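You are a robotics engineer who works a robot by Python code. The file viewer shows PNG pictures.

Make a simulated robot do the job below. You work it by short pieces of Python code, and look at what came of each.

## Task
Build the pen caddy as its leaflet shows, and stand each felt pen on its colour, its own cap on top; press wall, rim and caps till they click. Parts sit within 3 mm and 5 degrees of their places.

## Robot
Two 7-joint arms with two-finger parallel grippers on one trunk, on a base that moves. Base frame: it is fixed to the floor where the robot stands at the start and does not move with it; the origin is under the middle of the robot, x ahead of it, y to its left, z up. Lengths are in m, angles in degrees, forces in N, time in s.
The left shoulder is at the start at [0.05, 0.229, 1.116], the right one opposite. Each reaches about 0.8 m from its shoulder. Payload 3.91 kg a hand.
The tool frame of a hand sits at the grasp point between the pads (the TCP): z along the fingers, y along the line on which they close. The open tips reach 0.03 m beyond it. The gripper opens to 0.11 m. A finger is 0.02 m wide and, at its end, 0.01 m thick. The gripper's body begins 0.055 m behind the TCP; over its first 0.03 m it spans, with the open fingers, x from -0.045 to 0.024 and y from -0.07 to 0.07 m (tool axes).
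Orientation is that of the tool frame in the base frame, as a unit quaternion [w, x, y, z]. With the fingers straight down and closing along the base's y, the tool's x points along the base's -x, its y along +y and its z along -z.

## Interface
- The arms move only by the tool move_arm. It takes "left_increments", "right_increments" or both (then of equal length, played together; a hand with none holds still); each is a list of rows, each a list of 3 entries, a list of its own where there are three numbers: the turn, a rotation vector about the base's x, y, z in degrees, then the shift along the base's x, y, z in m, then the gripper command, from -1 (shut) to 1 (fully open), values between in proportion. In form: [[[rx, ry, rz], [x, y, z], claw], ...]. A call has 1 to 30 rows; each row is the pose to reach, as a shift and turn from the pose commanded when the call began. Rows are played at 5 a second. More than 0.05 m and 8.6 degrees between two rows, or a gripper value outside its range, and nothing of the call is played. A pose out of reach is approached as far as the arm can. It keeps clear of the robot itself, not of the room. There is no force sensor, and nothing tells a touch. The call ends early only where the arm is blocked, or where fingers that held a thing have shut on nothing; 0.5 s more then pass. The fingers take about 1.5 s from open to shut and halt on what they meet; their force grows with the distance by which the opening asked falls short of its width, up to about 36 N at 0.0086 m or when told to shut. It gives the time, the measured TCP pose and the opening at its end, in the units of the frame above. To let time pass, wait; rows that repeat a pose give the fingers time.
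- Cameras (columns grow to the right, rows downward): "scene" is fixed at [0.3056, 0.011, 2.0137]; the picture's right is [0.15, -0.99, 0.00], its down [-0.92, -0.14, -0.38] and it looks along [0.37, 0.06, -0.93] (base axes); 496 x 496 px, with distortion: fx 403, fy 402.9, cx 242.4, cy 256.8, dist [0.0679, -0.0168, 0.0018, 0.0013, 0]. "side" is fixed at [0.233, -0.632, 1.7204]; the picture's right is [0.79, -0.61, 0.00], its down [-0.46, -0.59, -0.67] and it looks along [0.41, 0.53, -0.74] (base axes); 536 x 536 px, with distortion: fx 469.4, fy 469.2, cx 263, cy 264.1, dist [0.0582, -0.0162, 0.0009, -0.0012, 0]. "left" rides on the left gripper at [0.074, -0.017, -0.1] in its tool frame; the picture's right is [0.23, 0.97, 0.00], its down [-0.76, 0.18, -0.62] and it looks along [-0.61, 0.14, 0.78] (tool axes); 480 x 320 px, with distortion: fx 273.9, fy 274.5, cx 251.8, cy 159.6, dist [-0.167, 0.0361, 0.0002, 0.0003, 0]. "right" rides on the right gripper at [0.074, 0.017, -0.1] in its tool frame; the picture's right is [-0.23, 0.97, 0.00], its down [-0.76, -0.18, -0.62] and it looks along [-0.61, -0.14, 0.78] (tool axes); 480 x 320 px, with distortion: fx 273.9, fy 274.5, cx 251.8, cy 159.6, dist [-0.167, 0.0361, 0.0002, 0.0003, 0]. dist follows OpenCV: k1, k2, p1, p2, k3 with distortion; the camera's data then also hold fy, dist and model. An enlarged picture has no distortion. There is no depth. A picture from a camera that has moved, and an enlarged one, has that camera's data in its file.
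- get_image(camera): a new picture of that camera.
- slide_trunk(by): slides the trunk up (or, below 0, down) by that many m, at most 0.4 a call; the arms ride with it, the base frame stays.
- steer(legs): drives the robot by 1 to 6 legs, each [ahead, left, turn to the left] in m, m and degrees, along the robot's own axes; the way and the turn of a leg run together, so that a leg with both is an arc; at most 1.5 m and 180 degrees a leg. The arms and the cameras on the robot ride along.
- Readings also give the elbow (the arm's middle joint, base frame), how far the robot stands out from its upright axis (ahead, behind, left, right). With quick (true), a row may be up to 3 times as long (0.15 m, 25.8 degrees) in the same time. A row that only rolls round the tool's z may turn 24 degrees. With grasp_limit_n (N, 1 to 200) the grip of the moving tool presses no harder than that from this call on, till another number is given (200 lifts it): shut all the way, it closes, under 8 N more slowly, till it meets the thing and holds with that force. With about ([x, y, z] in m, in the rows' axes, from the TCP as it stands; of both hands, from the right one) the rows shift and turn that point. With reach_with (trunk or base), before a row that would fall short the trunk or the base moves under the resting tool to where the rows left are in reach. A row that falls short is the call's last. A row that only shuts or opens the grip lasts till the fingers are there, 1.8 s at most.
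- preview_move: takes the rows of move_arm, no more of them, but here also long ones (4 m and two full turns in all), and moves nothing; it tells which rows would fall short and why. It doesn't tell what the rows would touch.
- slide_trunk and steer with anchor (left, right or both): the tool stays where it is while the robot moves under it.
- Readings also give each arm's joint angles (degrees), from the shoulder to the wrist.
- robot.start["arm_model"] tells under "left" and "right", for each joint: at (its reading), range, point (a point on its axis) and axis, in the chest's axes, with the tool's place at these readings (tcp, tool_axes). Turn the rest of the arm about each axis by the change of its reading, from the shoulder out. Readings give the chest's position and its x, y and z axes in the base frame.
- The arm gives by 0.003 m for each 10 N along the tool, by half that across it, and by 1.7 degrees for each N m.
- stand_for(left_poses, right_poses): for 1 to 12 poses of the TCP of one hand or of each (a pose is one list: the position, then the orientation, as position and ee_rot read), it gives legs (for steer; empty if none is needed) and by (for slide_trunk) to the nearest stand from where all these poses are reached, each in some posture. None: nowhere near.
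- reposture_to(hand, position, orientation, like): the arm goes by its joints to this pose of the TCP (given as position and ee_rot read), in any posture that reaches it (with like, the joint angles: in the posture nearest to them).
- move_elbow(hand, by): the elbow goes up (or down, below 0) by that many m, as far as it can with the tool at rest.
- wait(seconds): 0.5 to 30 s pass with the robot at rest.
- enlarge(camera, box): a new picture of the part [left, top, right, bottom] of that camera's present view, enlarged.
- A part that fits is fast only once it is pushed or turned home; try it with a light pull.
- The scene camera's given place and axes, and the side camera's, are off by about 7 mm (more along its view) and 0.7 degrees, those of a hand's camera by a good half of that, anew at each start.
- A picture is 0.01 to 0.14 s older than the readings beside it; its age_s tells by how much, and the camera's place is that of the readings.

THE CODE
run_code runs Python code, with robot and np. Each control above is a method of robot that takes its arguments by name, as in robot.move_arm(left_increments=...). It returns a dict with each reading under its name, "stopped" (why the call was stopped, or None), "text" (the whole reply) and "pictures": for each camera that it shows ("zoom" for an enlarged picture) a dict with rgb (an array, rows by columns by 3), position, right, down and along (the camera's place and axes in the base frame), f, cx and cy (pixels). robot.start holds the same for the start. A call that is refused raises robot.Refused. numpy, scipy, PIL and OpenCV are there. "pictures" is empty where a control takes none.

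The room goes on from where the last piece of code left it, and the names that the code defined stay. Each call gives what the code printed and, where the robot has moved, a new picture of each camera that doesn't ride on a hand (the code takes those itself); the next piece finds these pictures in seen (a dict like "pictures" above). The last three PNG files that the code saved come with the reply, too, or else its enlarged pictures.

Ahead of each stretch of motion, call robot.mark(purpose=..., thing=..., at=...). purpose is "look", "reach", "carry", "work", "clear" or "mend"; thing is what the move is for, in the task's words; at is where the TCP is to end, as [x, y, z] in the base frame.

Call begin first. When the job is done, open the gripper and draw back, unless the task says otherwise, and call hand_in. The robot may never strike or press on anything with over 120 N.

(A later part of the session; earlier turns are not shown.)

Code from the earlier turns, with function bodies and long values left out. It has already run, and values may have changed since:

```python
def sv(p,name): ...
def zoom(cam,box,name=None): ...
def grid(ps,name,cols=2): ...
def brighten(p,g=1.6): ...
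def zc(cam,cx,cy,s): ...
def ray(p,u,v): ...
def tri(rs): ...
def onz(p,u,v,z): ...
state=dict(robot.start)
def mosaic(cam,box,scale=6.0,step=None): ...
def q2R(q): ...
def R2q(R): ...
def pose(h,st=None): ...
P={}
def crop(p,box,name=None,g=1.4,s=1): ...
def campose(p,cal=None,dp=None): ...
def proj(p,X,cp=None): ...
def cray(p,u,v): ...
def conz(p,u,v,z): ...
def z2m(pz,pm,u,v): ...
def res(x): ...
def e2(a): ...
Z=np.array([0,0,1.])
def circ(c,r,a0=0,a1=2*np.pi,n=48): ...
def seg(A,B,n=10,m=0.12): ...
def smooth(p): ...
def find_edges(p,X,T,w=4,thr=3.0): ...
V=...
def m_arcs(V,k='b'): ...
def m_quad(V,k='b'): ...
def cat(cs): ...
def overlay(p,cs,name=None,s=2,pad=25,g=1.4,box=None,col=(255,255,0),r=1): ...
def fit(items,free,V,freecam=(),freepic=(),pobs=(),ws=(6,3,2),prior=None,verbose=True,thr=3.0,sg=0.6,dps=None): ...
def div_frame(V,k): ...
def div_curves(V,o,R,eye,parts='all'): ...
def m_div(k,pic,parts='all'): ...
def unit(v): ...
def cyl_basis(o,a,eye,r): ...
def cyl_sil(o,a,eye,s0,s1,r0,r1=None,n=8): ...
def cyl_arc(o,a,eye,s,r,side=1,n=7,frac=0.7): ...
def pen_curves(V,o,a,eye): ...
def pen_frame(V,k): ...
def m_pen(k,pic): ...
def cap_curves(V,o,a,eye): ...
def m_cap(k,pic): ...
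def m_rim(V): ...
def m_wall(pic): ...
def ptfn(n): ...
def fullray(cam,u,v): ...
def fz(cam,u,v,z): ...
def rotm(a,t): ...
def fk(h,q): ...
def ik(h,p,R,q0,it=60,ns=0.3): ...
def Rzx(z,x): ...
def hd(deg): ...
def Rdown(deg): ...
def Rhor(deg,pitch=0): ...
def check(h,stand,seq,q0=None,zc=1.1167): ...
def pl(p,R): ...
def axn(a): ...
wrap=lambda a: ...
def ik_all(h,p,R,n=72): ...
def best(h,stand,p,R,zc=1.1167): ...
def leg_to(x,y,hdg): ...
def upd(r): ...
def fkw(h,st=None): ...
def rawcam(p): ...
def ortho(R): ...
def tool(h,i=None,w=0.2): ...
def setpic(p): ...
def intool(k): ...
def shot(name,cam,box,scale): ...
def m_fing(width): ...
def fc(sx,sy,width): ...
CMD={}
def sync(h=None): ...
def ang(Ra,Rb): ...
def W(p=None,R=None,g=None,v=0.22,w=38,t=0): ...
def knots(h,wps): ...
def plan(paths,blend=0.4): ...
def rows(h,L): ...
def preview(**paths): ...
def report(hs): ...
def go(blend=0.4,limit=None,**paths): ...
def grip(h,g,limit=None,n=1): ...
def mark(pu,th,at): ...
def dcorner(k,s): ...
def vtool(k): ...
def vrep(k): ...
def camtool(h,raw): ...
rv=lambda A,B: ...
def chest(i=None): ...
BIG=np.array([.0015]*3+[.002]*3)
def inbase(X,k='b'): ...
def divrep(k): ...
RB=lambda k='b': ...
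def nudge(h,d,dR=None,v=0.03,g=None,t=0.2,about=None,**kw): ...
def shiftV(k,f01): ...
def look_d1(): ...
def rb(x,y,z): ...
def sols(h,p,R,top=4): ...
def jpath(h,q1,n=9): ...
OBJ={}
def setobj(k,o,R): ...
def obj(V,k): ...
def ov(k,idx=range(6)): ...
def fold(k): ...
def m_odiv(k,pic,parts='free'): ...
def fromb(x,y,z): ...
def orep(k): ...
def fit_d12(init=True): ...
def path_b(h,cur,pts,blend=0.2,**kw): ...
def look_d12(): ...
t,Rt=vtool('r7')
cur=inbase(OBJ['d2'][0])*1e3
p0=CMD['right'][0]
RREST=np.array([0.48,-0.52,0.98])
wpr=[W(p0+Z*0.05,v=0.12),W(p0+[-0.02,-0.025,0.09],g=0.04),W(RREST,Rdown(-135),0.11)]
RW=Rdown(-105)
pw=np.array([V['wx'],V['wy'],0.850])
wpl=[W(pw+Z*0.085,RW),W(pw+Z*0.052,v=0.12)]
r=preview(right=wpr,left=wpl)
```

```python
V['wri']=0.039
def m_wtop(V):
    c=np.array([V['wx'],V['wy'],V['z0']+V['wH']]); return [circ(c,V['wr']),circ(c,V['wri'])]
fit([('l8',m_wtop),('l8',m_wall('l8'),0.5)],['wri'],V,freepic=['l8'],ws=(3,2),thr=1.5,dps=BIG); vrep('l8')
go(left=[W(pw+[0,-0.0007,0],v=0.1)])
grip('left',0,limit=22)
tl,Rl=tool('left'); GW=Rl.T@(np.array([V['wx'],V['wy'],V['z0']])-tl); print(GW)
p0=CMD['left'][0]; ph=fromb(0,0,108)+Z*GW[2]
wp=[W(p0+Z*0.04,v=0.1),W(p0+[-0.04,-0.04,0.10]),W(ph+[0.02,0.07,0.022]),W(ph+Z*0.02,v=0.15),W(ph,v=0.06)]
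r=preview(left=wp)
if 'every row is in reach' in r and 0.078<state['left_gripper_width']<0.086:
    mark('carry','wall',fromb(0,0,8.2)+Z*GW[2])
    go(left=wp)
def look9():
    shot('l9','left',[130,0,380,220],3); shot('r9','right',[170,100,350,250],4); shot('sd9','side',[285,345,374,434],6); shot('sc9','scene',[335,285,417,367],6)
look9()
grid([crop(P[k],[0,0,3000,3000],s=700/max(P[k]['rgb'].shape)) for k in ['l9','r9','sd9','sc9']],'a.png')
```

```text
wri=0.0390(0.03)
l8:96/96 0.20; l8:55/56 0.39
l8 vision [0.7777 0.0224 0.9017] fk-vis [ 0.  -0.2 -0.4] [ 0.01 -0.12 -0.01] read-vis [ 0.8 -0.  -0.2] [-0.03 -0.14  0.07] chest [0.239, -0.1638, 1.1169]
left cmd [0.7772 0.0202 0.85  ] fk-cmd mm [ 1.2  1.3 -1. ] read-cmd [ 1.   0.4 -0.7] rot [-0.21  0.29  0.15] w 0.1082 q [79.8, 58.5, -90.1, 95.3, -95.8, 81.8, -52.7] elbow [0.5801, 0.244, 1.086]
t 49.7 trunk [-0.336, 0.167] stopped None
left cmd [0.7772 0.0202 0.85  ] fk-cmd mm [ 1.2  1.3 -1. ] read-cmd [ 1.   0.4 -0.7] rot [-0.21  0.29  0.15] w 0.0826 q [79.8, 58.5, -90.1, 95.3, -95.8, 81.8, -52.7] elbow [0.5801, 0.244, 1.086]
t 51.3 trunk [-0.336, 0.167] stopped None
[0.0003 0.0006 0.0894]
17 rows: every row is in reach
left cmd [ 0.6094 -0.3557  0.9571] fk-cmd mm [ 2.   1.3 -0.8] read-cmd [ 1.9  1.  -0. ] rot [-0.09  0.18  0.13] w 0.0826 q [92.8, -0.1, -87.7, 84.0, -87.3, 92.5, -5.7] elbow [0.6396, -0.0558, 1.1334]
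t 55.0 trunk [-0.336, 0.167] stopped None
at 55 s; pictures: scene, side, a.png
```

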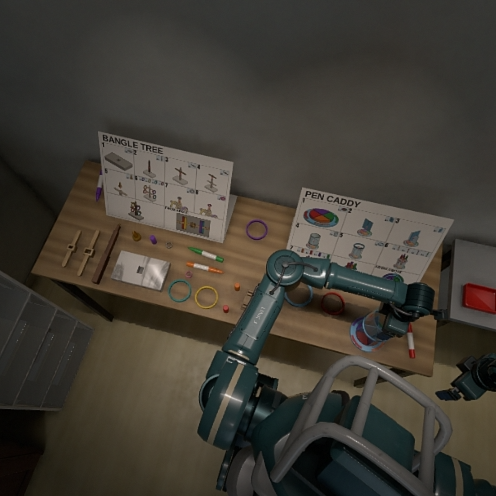

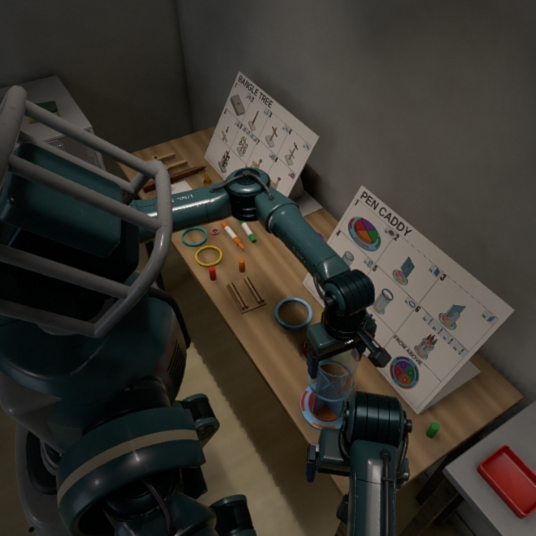

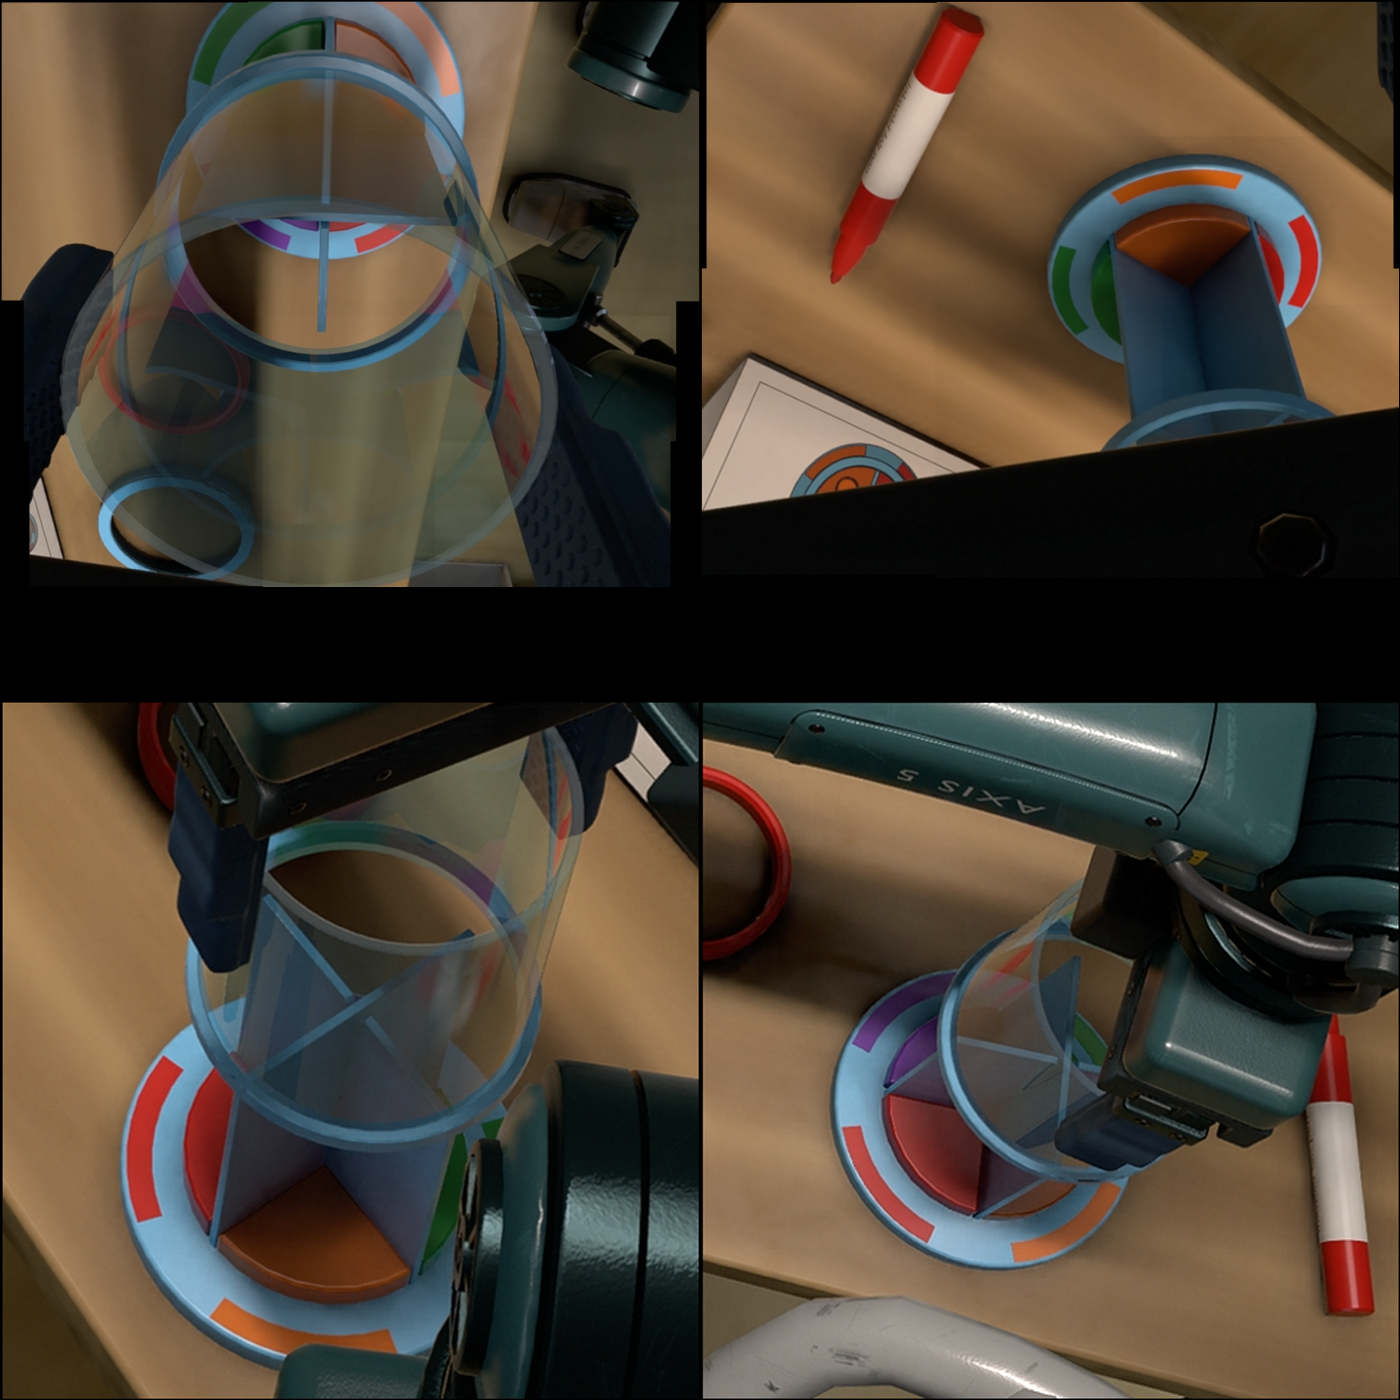

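```python
def m_owall(pic):
    eye=campose(P[pic])[0]
    def fn(V):
        o,R=obj(V,'w'); a=R[:,2]
        return [cyl_arc(o,a,eye,V['wH'],V['wr'],0,40),cyl_arc(o,a,eye,V['wH'],V['wri'],0,40),cyl_arc(o,a,eye,V['wfh'],V['wfr'],1,20,0.9)]+cyl_sil(o,a,eye,0.03,0.085,V['wr'])
    return fn
def axrep(k,H):
    o,R=obj(V,k); print(k,'bottom mm',np.round(inbase(o)*1e3,2),'top',np.round(inbase(o+H*R[:,2])*1e3,2),'tilt',np.round(np.degrees(np.arccos(min(1,R[2,2]))),2))
SM=np.array([.0006]*3+[.001]*3)
def fit_wall(first=False):
    ks=['l9','sd9','sc9']
    fit([(k,m_arcs) for k in ks+['r9']],['bx','by','byaw'],V,freepic=['l9','r9'],ws=(5,3,2),dps=SM); vrep('l9')
    t,Rt=vtool('l9'); setobj('w',t+Rt@GW,Rt@GWR)
    its=[(k,m_owall(k)) for k in ks+['r9']]
    fit(its,ov('w',range(5)),V,ws=(3,2.5,2),thr=1.5); fold('w'); axrep('w',V['wH'])
    print('slip in hand mm',(Rt.T@(OBJ['w'][0]-t)-GW)*1e3)
    grid([overlay(P[k],fn(V),s=650,g=1.6) for k,fn in its],'a.png')
GWR=Rl.T@np.eye(3)
fit_wall()
```

```text
bx=0.6095(0.03), by=-0.3560(0.03), byaw=-0.0717(0.64)
l9:75/112 0.18; sd9:68/112 0.16; sc9:105/112 0.14; r9:84/112 0.15
l9 vision [ 0.6111 -0.3544  0.9561] fk-vis [ 0.3 -0.   0.2] [ 0.03 -0.04  0.01] read-vis [ 0.2 -0.3  1. ] [-0.12  0.07  0.02] chest [0.239, -0.165, 1.1155]
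w_0=0.0009(0.04), w_1=-0.0004(0.04), w_2=0.0002(0.04), w_3=-0.0049(0.46), w_4=-0.0041(0.53)
l9:83/116 0.87; sd9:75/116 0.86; sc9:85/116 0.63; r9:12/116 0.35
w bottom mm [  1.44   1.08 107.2 ] top [  0.89   1.3  202.03] tilt 0.35
slip in hand mm [ 0.1374 -1.0082 -0.2109]
at 55 s; pictures: a.png
```

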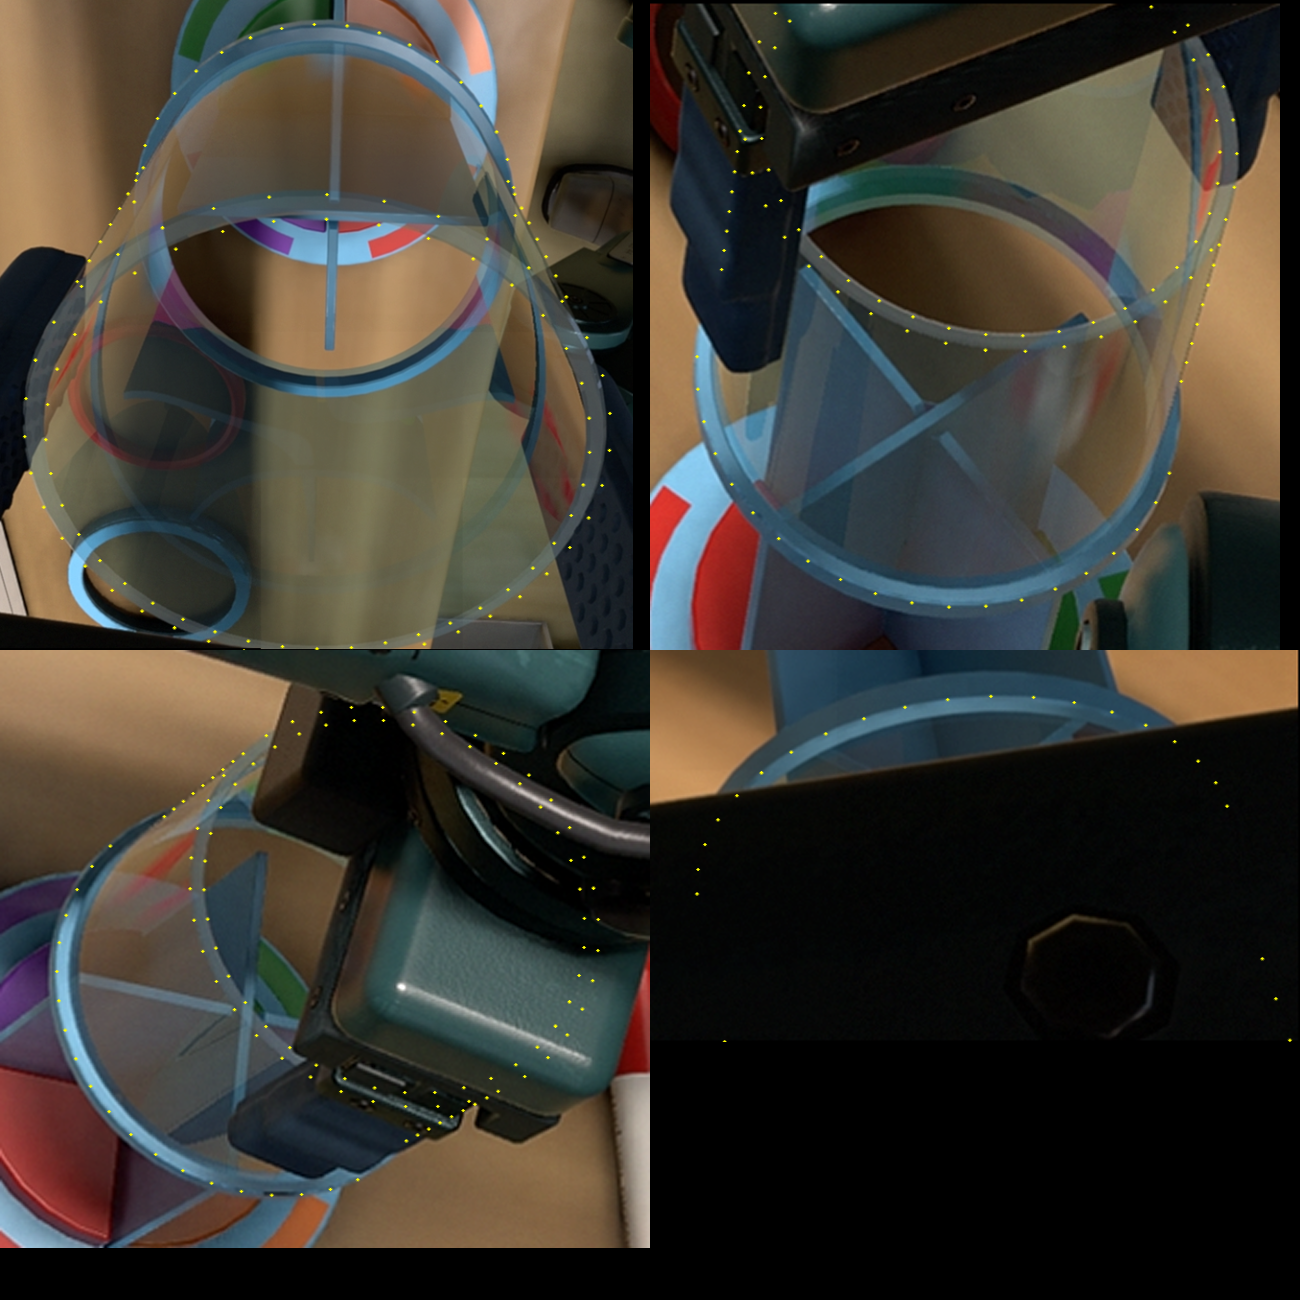

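```python
t,Rt=vtool('l9'); GW=Rt.T@(OBJ['w'][0]-t); GWR=Rt.T@OBJ['w'][1]
cur=inbase(OBJ['w'][0])*1e3
path_b('left',cur,[(-0.2,-0.1,104.5,0.008),(-0.2,-0.1,96,0.015),(0.1,0,22,0.06)])
look9(); fit_wall()
```

```text
left cmd [ 0.608  -0.3567  0.8719] fk-cmd mm [ 0.3  0.2 -0.2] read-cmd [0.6 0.9 0.6] rot [-0.15  0.19  0.03] w 0.0826 q [85.2, -0.7, -94.4, 83.4, -94.1, 85.0, -5.6] elbow [0.6405, -0.0555, 1.0892]
t 58.0 trunk [-0.336, 0.167] stopped None
bx=0.6095(0.03), by=-0.3560(0.03), byaw=-0.0718(0.68)
l9:66/112 0.22; sd9:66/112 0.25; sc9:88/112 0.13; r9:79/112 0.14
l9 vision [ 0.6087 -0.356   0.8709] fk-vis [-0.4 -0.5  0.7] [ 0.03  0.02 -0.02] read-vis [-0.1  0.2  1.6] [-0.08 -0.07  0.11] chest [0.239, -0.1649, 1.1155]
w_0=0.0000(0.04), w_1=0.0001(0.03), w_2=-0.0006(0.03), w_3=0.0032(0.37), w_4=0.0051(0.47)
l9:103/116 0.28; sd9:91/116 0.37; sc9:93/116 0.83; r9:45/116 0.79
w bottom mm [-0.83 -0.7  21.41] top [ -0.92  -0.64 116.24] tilt 0.06
slip in hand mm [-0.1033  0.0147  0.6448]
at 58 s; pictures: scene, side, a.png
```

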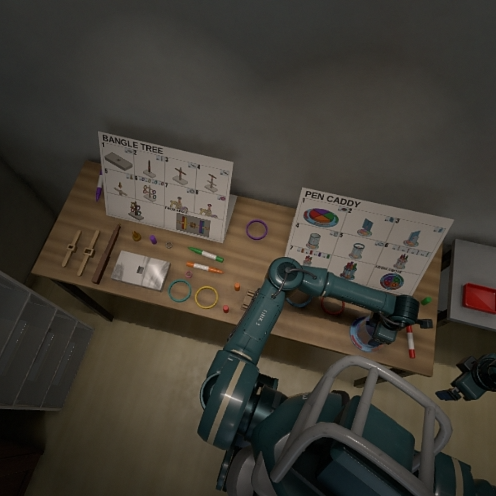

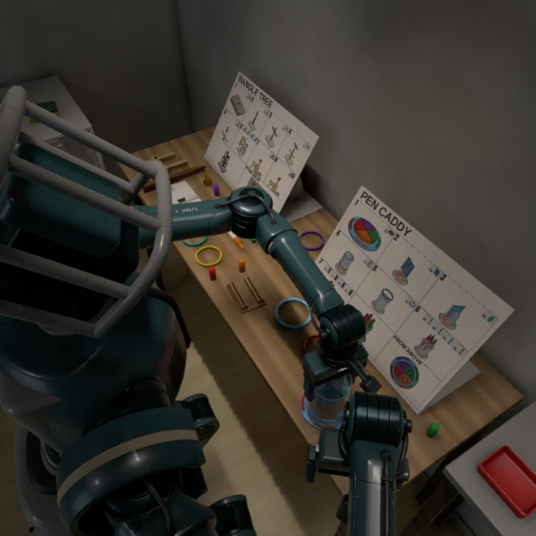

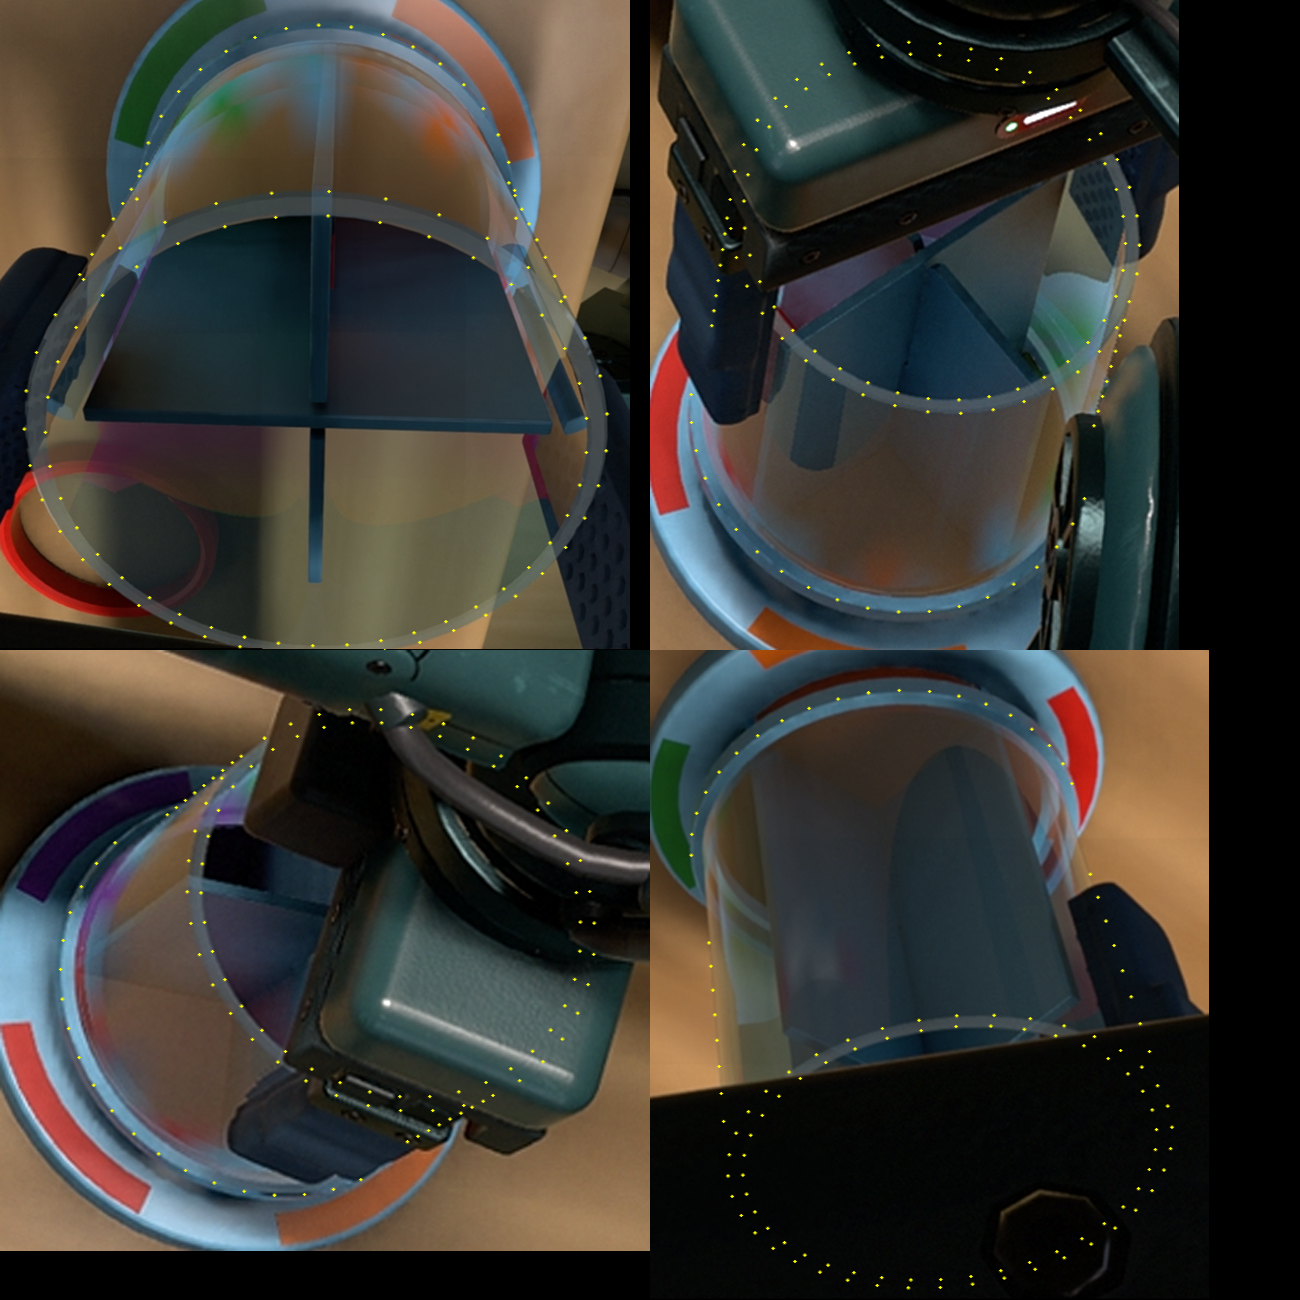

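```python
t,Rt=vtool('l9'); GW=Rt.T@(OBJ['w'][0]-t); GWR=Rt.T@OBJ['w'][1]
cur=inbase(OBJ['w'][0])*1e3
WHOME=CMD['left'][0]+RB()@(np.array([-0.1,-0.1,8.0])-cur)*1e-3
mark('work','wall',WHOME)
path_b('left',cur,[(-0.1,-0.1,18.5,0.008),(-0.1,-0.1,2.0,0.014)])
look9(); fit_wall()
```

```text
left cmd [ 0.6088 -0.3562  0.8525] fk-cmd mm [1.4 0.5 5.3] read-cmd [1.  1.6 5.6] rot [-0.25  0.24  0.03] w 0.0826 q [83.9, -0.6, -95.4, 82.8, -95.2, 83.7, -6.1] elbow [0.6396, -0.0568, 1.0831]
t 59.9 trunk [-0.336, 0.167] stopped None
bx=0.6096(0.03), by=-0.3558(0.03), byaw=-0.0718(0.66)
l9:65/112 0.17; sd9:61/112 0.26; sc9:94/112 0.14; r9:83/112 0.15
l9 vision [ 0.6097 -0.3551  0.8575] fk-vis [ 0.5 -0.6  0.3] [ 0.   -0.01 -0.04] read-vis [0.1 0.5 0.6] [-0.06 -0.06  0.09] chest [0.2383, -0.1633, 1.1159]
w_0=0.0000(0.04), w_1=-0.0000(0.04), w_2=-0.0000(0.03), w_3=0.0001(0.38), w_4=-0.0001(0.48)
l9:97/116 0.31; sd9:88/116 0.39; sc9:100/116 0.65; r9:58/116 0.49
w bottom mm [ 0.01 -0.07  7.98] top [  0.03   0.13 102.82] tilt 0.12
slip in hand mm [-0.0016 -0.0191  0.0126]
at 60 s; pictures: scene, side, a.png
```

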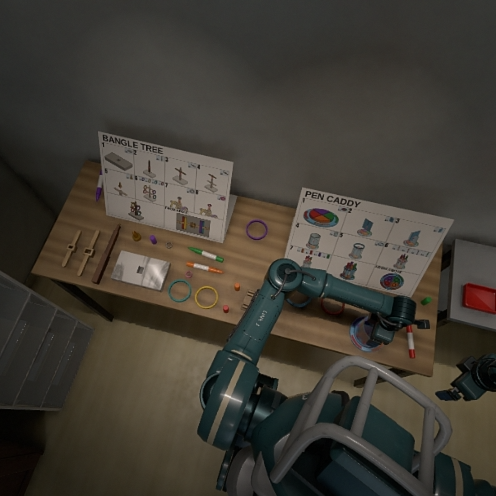

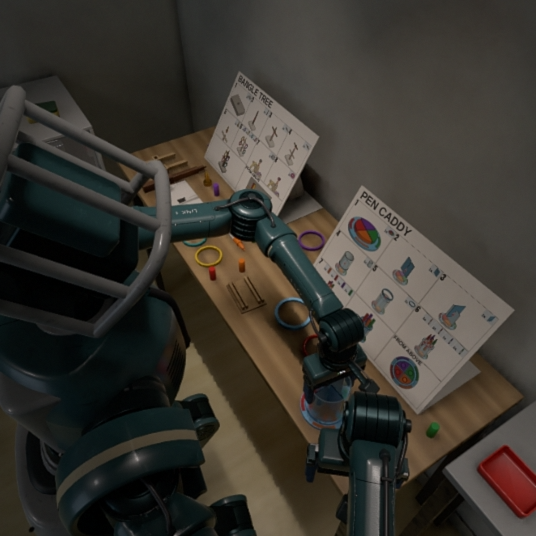

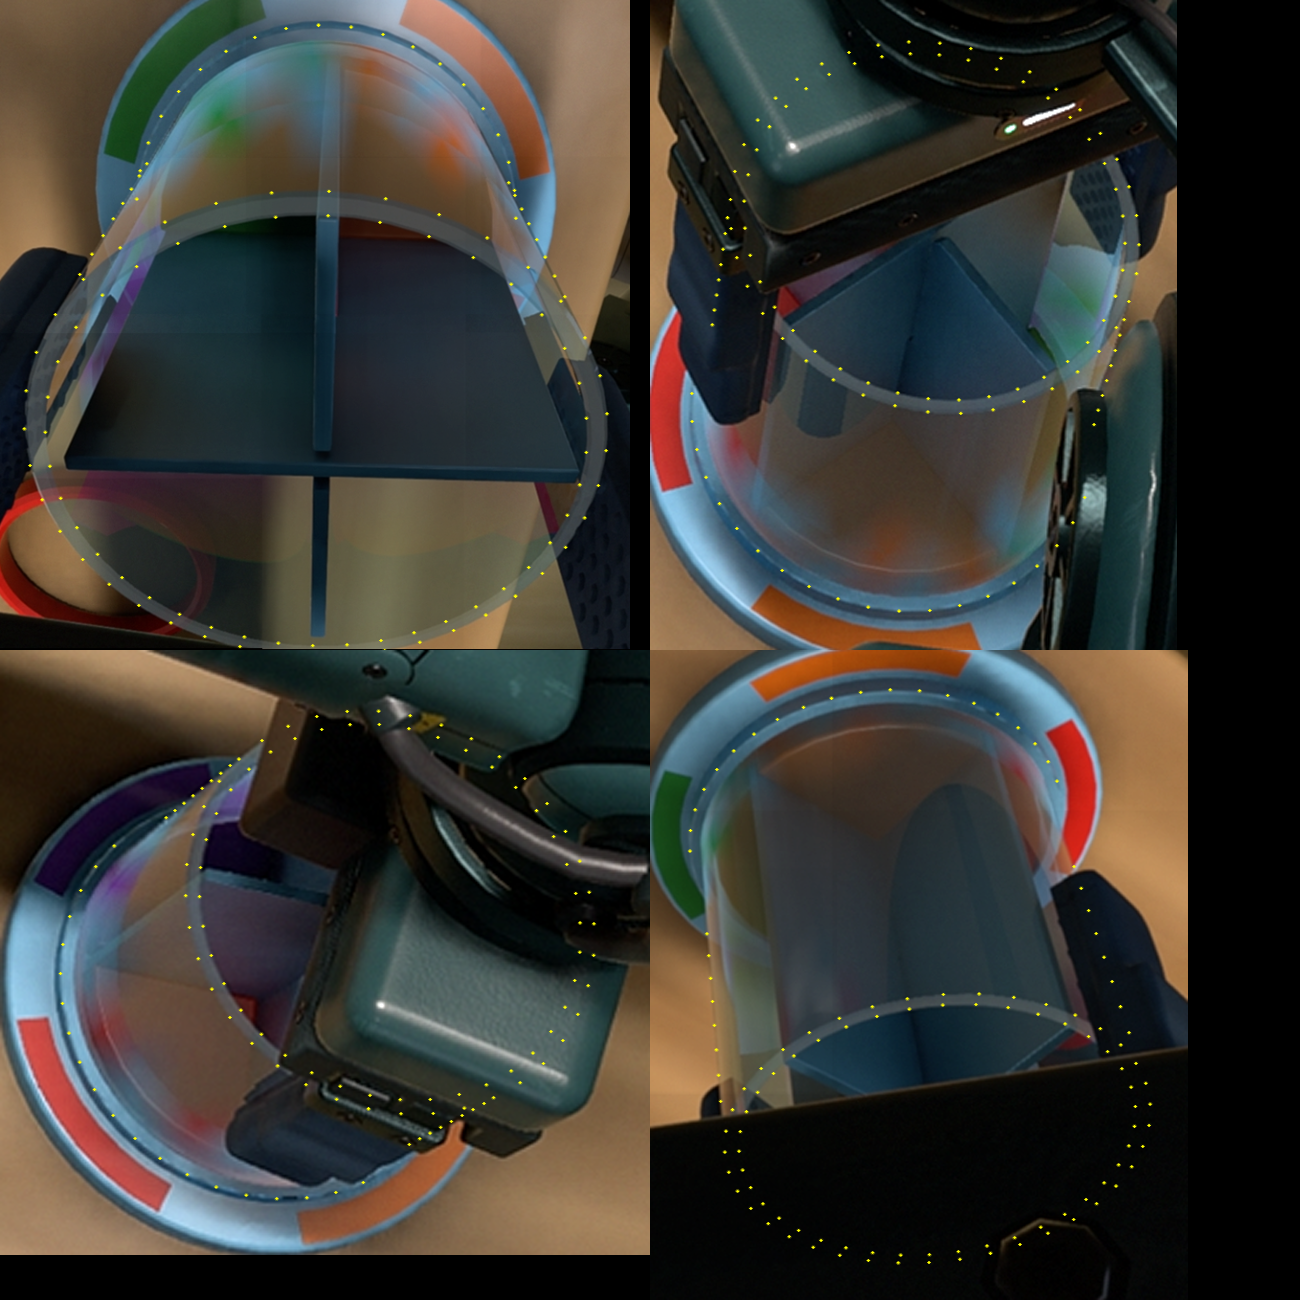

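```python
V['bdz']=0.
def m_arcs_up(V): return [(X+Z*V['bdz'],T) for X,T in m_arcs(V)]
def base_lift(ks,guess=(0,0.0015,0.003)):
    for g in guess:
        W_=dict(V); W_['bdz']=g
        fit([(k,m_arcs_up) for k in ks],['bx','by','byaw','bdz'],W_,ws=(4,3,2))
old={k:P[k] for k in ['r9','l9']}
go(left=[W(WHOME+Z*0.003,v=0.015)],blend=0.2)
look9(); base_lift(['r9','sd9','sc9'])
grid([crop(p,[0,0,3000,3000],s=650/max(p['rgb'].shape)) for p in [old['r9'],P['r9'],old['l9'],P['l9']]],'a.png')
```

```text
left cmd [ 0.6088 -0.3562  0.8615] fk-cmd mm [ 0.9 -0.3 -0. ] read-cmd [ 0.7 -1.6 -0.5] rot [-0.13  0.18  0.08] w 0.0826 q [84.3, -0.8, -95.2, 82.8, -94.9, 84.1, -5.9] elbow [0.6381, -0.0593, 1.0864]
t 61.1 trunk [-0.336, 0.167] stopped None
bx=0.6095(0.04), by=-0.3566(0.03), byaw=-0.0726(0.84), bdz=0.0037(0.07)
r9:83/112 0.17; sd9:62/112 1.11; sc9:90/112 0.14
bx=0.6095(0.04), by=-0.3566(0.03), byaw=-0.0726(0.84), bdz=0.0037(0.07)
r9:83/112 0.17; sd9:62/112 1.11; sc9:90/112 0.14
bx=0.6095(0.04), by=-0.3566(0.03), byaw=-0.0726(0.84), bdz=0.0037(0.07)
r9:83/112 0.17; sd9:62/112 1.11; sc9:90/112 0.14
at 61 s; pictures: scene, side, a.png
```

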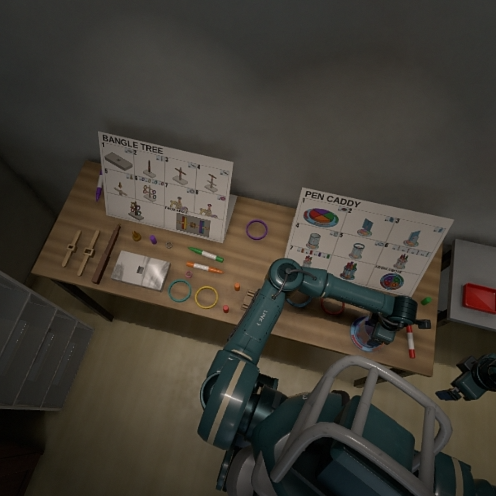

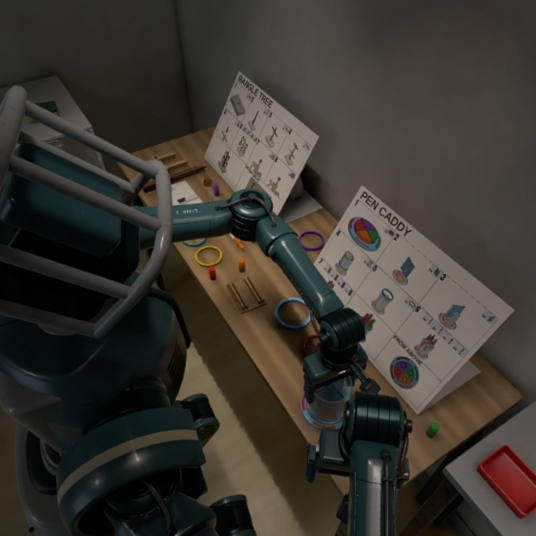

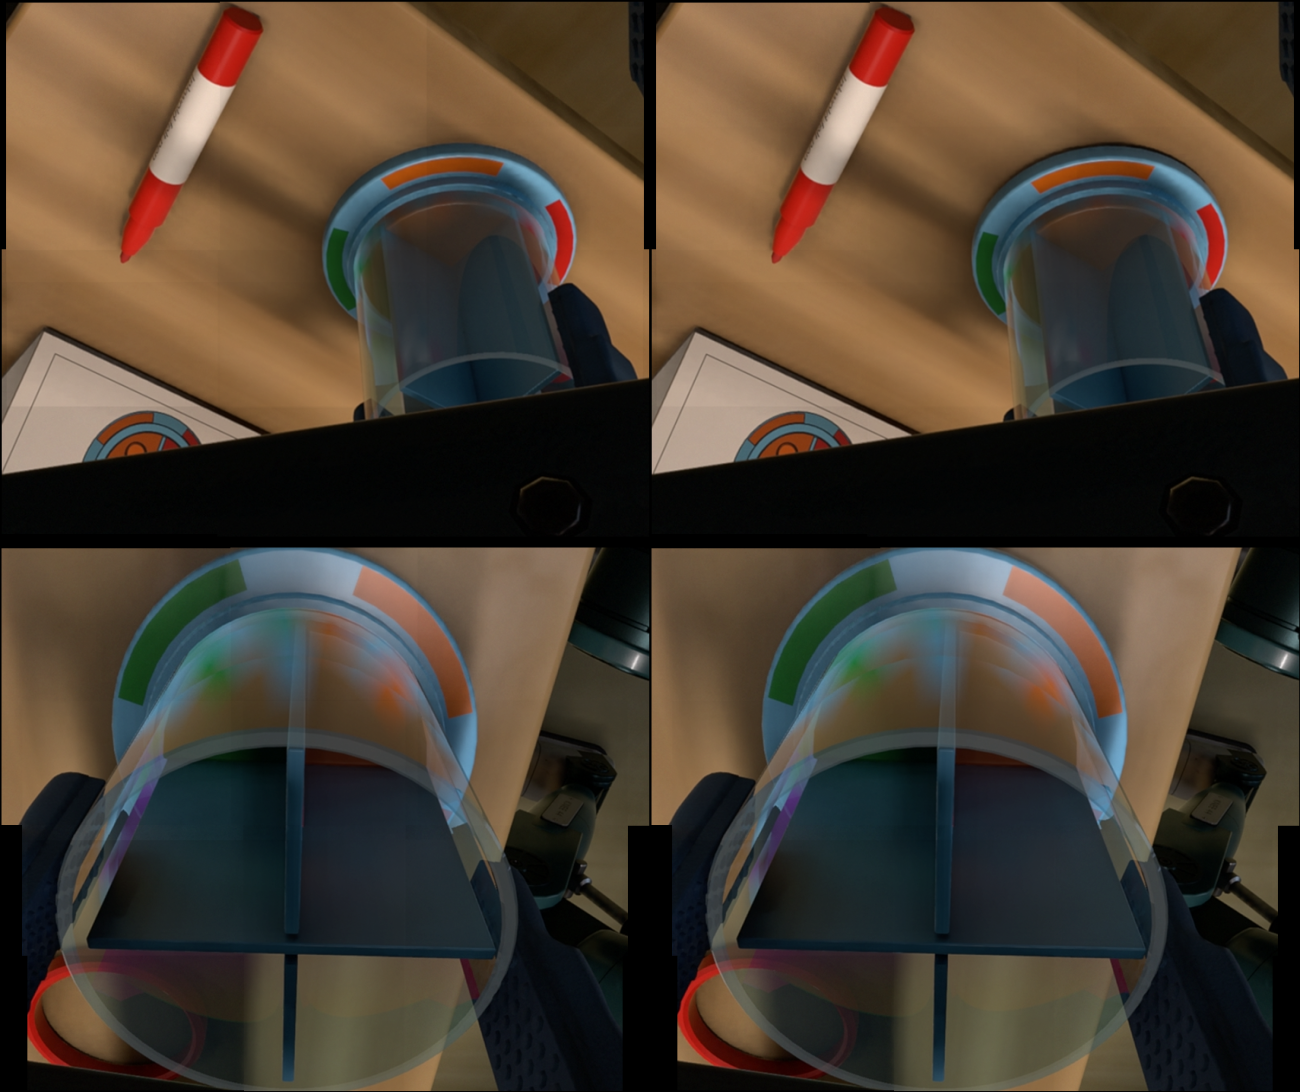

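```python
go(left=[W(CMD['left'][0]-Z*0.004,v=0.012)],blend=0.2)
p0=CMD['left'][0]
RR=Rdown(-62); prim=np.array([V['rx'],V['ry'],0.7922])
wp=[W(p0+Z*0.055,v=0.12),W(p0+[0.015,0.04,0.075]),W(prim+[-0.02,-0.06,0.125]),W(prim+Z*0.05,RR),W(prim+Z*0.022,v=0.1)]
wp[2]['R']=Rdown(-80)
r=preview(left=wp)
if 'every row is in reach' in r:
    mark('clear','wall',p0+Z*0.055)
    grip('left',0.11)
    mark('reach','rim',prim)
    go(left=wp)
    shot('l10','left',[110,0,400,200],2.5)
    fit([('l10',m_rim)],[],V,freepic=['l10'],ws=(6,3,2),dps=SM); vrep('l10')
    overlay(P['l10'],m_rim(V),'a.png',s=900,pad=200)
```

```text
left cmd [ 0.6088 -0.3562  0.8575] fk-cmd mm [ 0.7 -0.1  0.4] read-cmd [2.1 0.7 0.1] rot [-0.26  0.24  0.04] w 0.0826 q [83.9, -0.7, -95.4, 82.8, -95.2, 83.7, -6.0] elbow [0.6402, -0.0574, 1.0801]
t 62.0 trunk [-0.336, 0.167] stopped None
13 rows: every row is in reach
left cmd [ 0.6088 -0.3562  0.8575] fk-cmd mm [ 1.2 -0.2  1. ] read-cmd [2.1 0.6 0.1] rot [-0.28  0.17  0.04] w 0.11 q [84.0, -0.7, -95.4, 82.8, -95.2, 83.7, -6.0] elbow [0.6402, -0.0574, 1.0801]
t 62.8 trunk [-0.336, 0.167] stopped None
left cmd [ 0.7086 -0.131   0.8142] fk-cmd mm [ 0.2  0.3 -0.8] read-cmd [-0.1 -0.1 -1.6] rot [-0.03  0.29 -0.02] w 0.11 q [78.7, 38.9, -95.9, 101.0, -101.0, 79.1, 16.5] elbow [0.6325, 0.1534, 1.0632]
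t 65.8 trunk [-0.336, 0.167] stopped None

l10:96/96 0.35
l10 vision [ 0.7086 -0.1302  0.8128] fk-vis [ 0.1 -0.5  0.6] [ 0.03 -0.01 -0.02] read-vis [-0.1 -0.9 -0.2] [-0.04  0.02 -0.01] chest [0.2388, -0.1635, 1.1171]
at 66 s; pictures: scene, side, a.png
```

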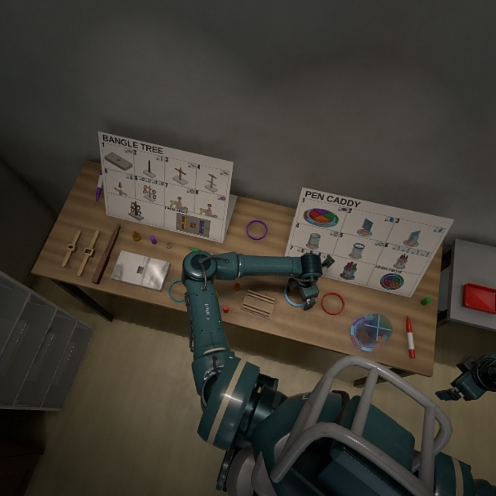

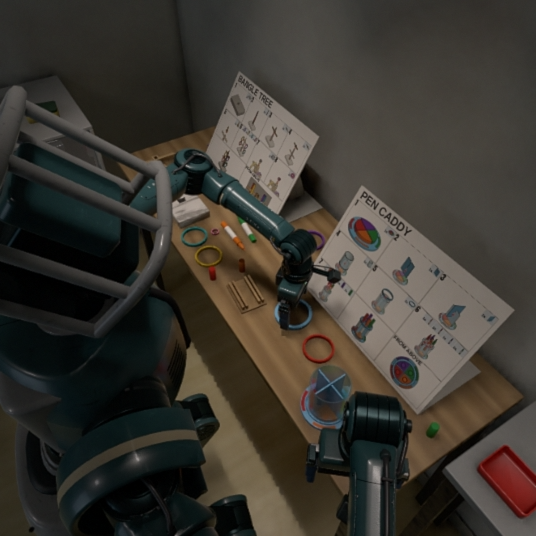

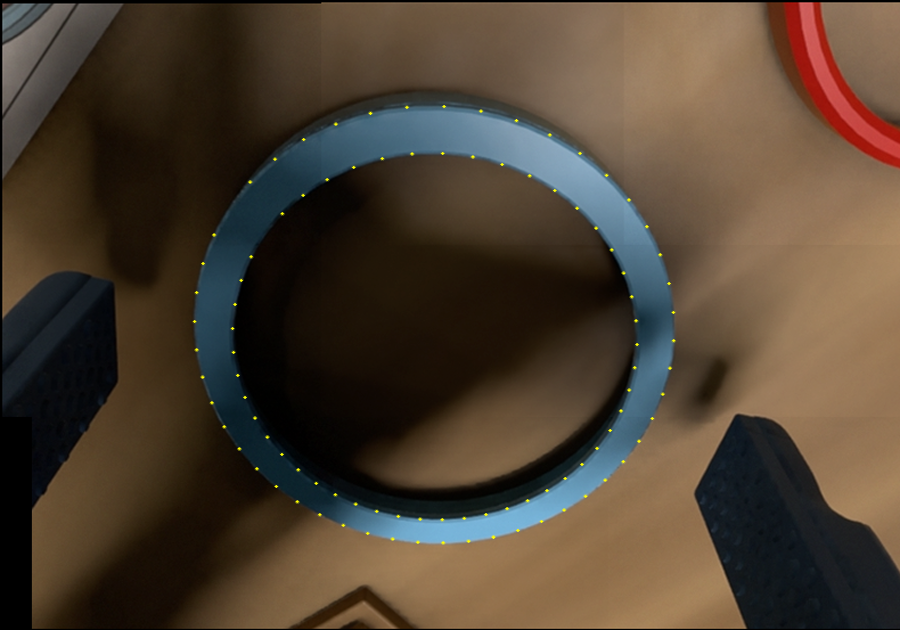

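```python
go(left=[W(prim+[0,-0.0005,0.0001],v=0.05)])
grip('left',0,limit=25)
tl,Rl=tool('left'); GR=Rl.T@(np.array([V['rx'],V['ry'],V['z0']])-tl); GRR=Rl.T; print(GR); GR[1]=0
p0=CMD['left'][0]; ph=fromb(-0.8,-0.4,108)+Z*GR[2]
wp=[W(p0+Z*0.03,v=0.1),W(p0+[-0.025,-0.05,0.095]),W(ph+[0.025,0.07,0.028]),W(ph+Z*0.022,v=0.15),W(ph,v=0.06)]
r=preview(left=wp)
if 'every row is in reach' in r and 0.086<state['left_gripper_width']<0.094:
    mark('carry','rim',fromb(0,0,94)+Z*GR[2])
    go(left=wp)
def m_orim(pic):
    eye=campose(P[pic])[0]
    def fn(V):
        o,R=obj(V,'rim'); a=R[:,2]
        return [cyl_arc(o,a,eye,V['rH'],V['rro'],0,48),cyl_arc(o,a,eye,V['rH'],V['rri'],0,48)]
    return fn
def fit_rim():
    ks=['l9','sd9','sc9','r9']
    fit([(k,m_arcs) for k in ks],['bx','by','byaw'],V,freepic=['l9','r9'],ws=(5,3,2),dps=SM); vrep('l9')
    t,Rt=vtool('l9'); setobj('rim',t+Rt@GR,Rt@GRR)
    its=[(k,m_orim(k)) for k in ks]
    fit(its,ov('rim',range(5)),V,ws=(5,3,2),thr=2); fold('rim'); axrep('rim',V['rH']); print('axis',RB().T@OBJ['rim'][1][:,2])
    print('slip in hand mm',(Rt.T@(OBJ['rim'][0]-t)-GR)*1e3)
    grid([overlay(P[k],fn(V),s=650,g=1.6,pad=60) for k,fn in its],'a.png')
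look9(); fit_rim()
```

```text
left cmd [ 0.7086 -0.1315  0.7923] fk-cmd mm [ 0.7  0.4 -1. ] read-cmd [ 0.5  1.2 -0.9] rot [-0.04  0.24  0.03] w 0.11 q [76.5, 38.1, -96.9, 99.2, -103.0, 76.9, 16.2] elbow [0.6328, 0.1495, 1.0541]
t 67.1 trunk [-0.336, 0.167] stopped None
left cmd [ 0.7086 -0.1315  0.7923] fk-cmd mm [-0.1 -0.2 -1.7] read-cmd [ 0.5  1.1 -1. ] rot [-0.03  0.32 -0.05] w 0.0915 q [76.4, 38.0, -96.9, 99.2, -103.0, 76.9, 16.2] elbow [0.6328, 0.1495, 1.0541]
t 68.3 trunk [-0.336, 0.167] stopped None
[-0.0003 -0.0004  0.0311]
13 rows: every row is in reach
left cmd [ 0.6088 -0.3561  0.8988] fk-cmd mm [-0.4  0.3 -1.8] read-cmd [ 0.4  0.3 -1.8] rot [-0.05  0.27 -0.01] w 0.0915 q [86.5, -0.4, -91.3, 84.1, -93.1, 88.3, 37.5] elbow [0.6423, -0.0565, 1.0946]
t 71.3 trunk [-0.336, 0.167] stopped None
bx=0.6099(0.03), by=-0.3564(0.03), byaw=-0.0715(0.66)
l9:63/112 0.10; sd9:70/112 0.18; sc9:92/112 0.12; r9:86/112 0.15
l9 vision [ 0.6084 -0.3556  0.8967] fk-vis [-0.1 -0.2  0.3] [-0.02 -0.01 -0.03] read-vis [ 0.8 -0.2  0.3] [-0.06  0.04 -0.02] chest [0.2388, -0.1635, 1.1172]
rim_0=0.0001(0.02), rim_1=0.0000(0.02), rim_2=0.0001(0.04), rim_3=0.0017(0.88), rim_4=0.0038(1.15)
l9:88/96 0.40; sd9:70/96 0.66; sc9:75/96 0.29; r9:15/96 0.55
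rim bottom mm [ -1.65   0.91 106.02] top [ -1.61   0.89 117.77] tilt 0.2
axis [ 0.0031 -0.0017  1.    ]
slip in hand mm [ 0.042  -0.1379 -0.1091]
at 71 s; pictures: scene, side, a.png
```

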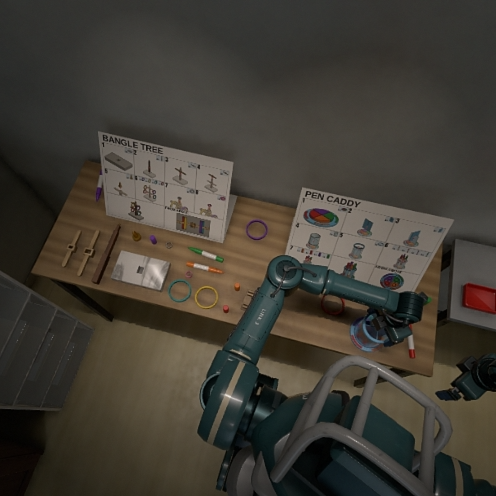

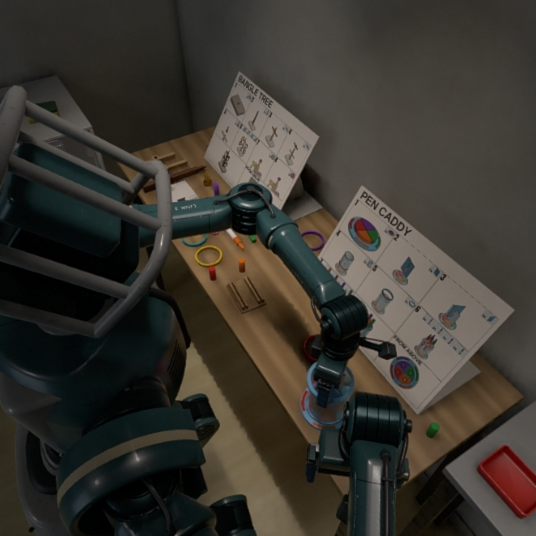

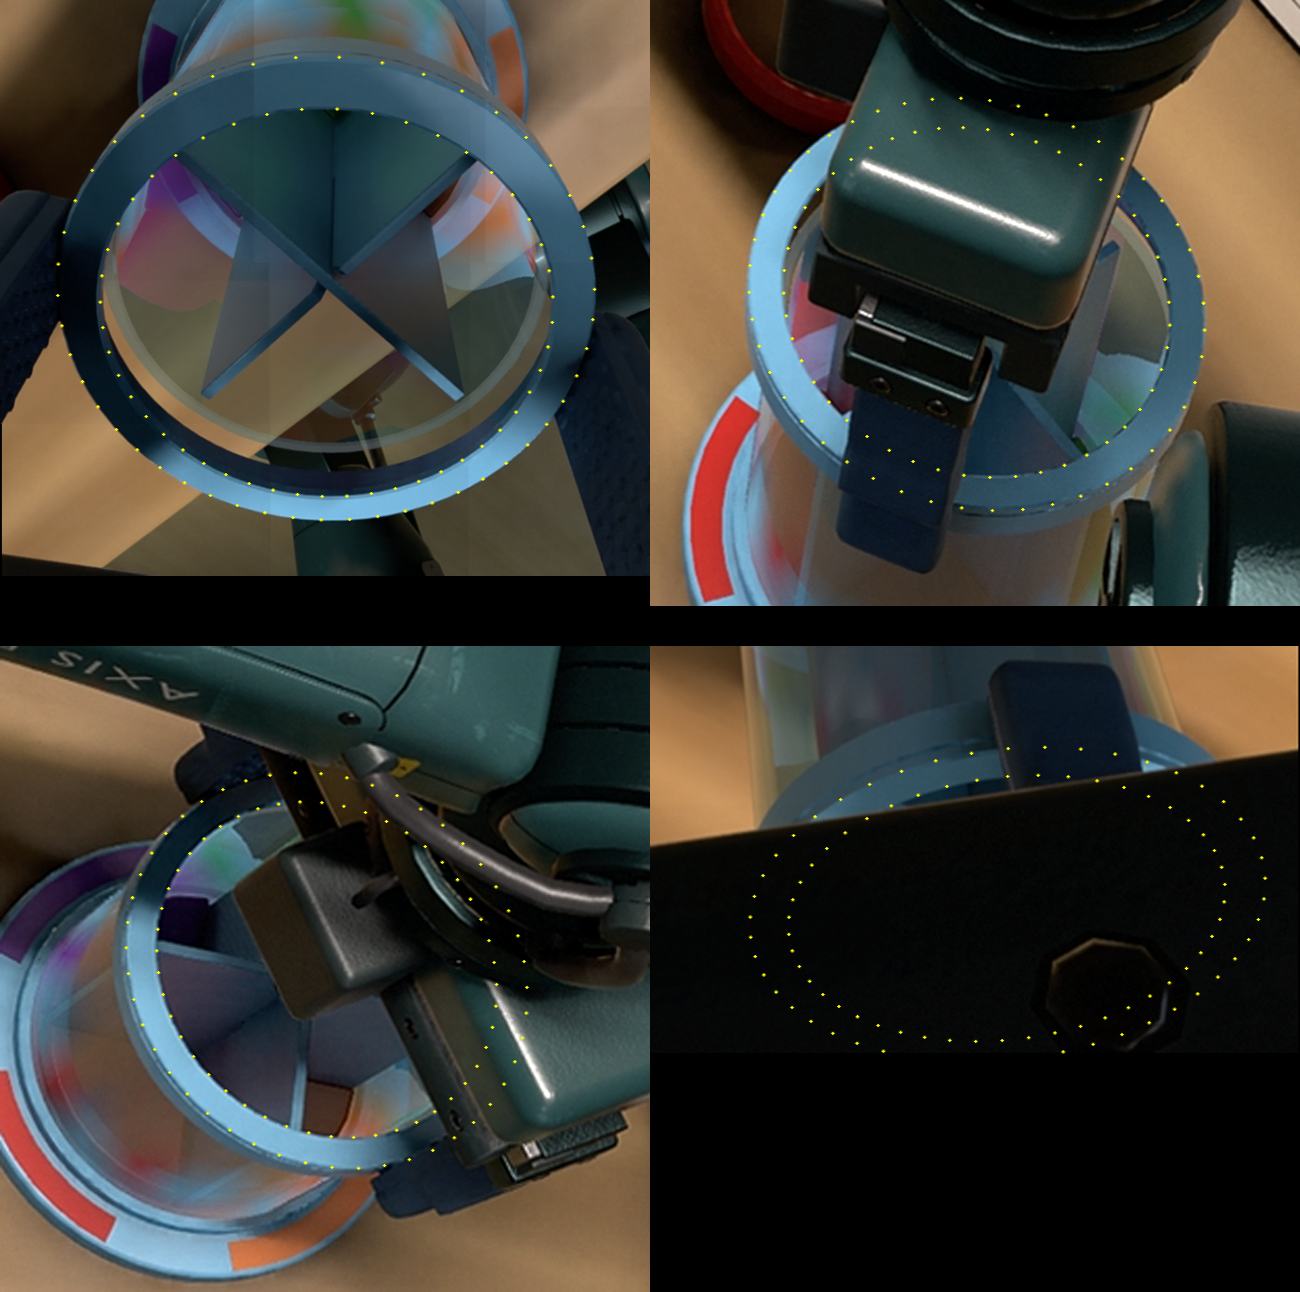

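```python
t,Rt=vtool('l9'); GR=Rt.T@(OBJ['rim'][0]-t); GRR=Rt.T@OBJ['rim'][1]
cur=inbase(OBJ['rim'][0])*1e3
path_b('left',cur,[(-0.1,0,103.8,0.008)])
look9(); fit_rim()
```

```text
left cmd [ 0.6103 -0.3571  0.8965] fk-cmd mm [ 0.8  0.7 -0.9] read-cmd [ 0.5  0.9 -0.7] rot [-0.    0.32  0.06] w 0.0915 q [86.4, -0.5, -91.4, 83.4, -93.1, 88.2, 37.0] elbow [0.6383, -0.0593, 1.0968]
t 72.1 trunk [-0.336, 0.167] stopped None
bx=0.6099(0.03), by=-0.3564(0.03), byaw=-0.0718(0.68)
l9:64/112 0.13; sd9:68/112 0.18; sc9:90/112 0.14; r9:85/112 0.13
l9 vision [ 0.6109 -0.3564  0.8955] fk-vis [ 0.2 -0.   0.2] [ 0.04 -0.    0.01] read-vis [-0.1  0.2  0.3] [-0.06 -0.01 -0.07] chest [0.2389, -0.1636, 1.1171]
rim_0=-0.0000(0.02), rim_1=0.0000(0.02), rim_2=0.0000(0.04), rim_3=-0.0003(0.91), rim_4=-0.0009(1.17)
l9:86/96 0.42; sd9:69/96 0.77; sc9:76/96 0.48; r9:16/96 0.65
rim bottom mm [  0.79   0.36 104.81] top [  0.83   0.34 116.57] tilt 0.19
axis [ 0.003  -0.0014  1.    ]
slip in hand mm [-0.0071  0.0097 -0.003 ]
at 72 s; pictures: scene, side, a.png
```

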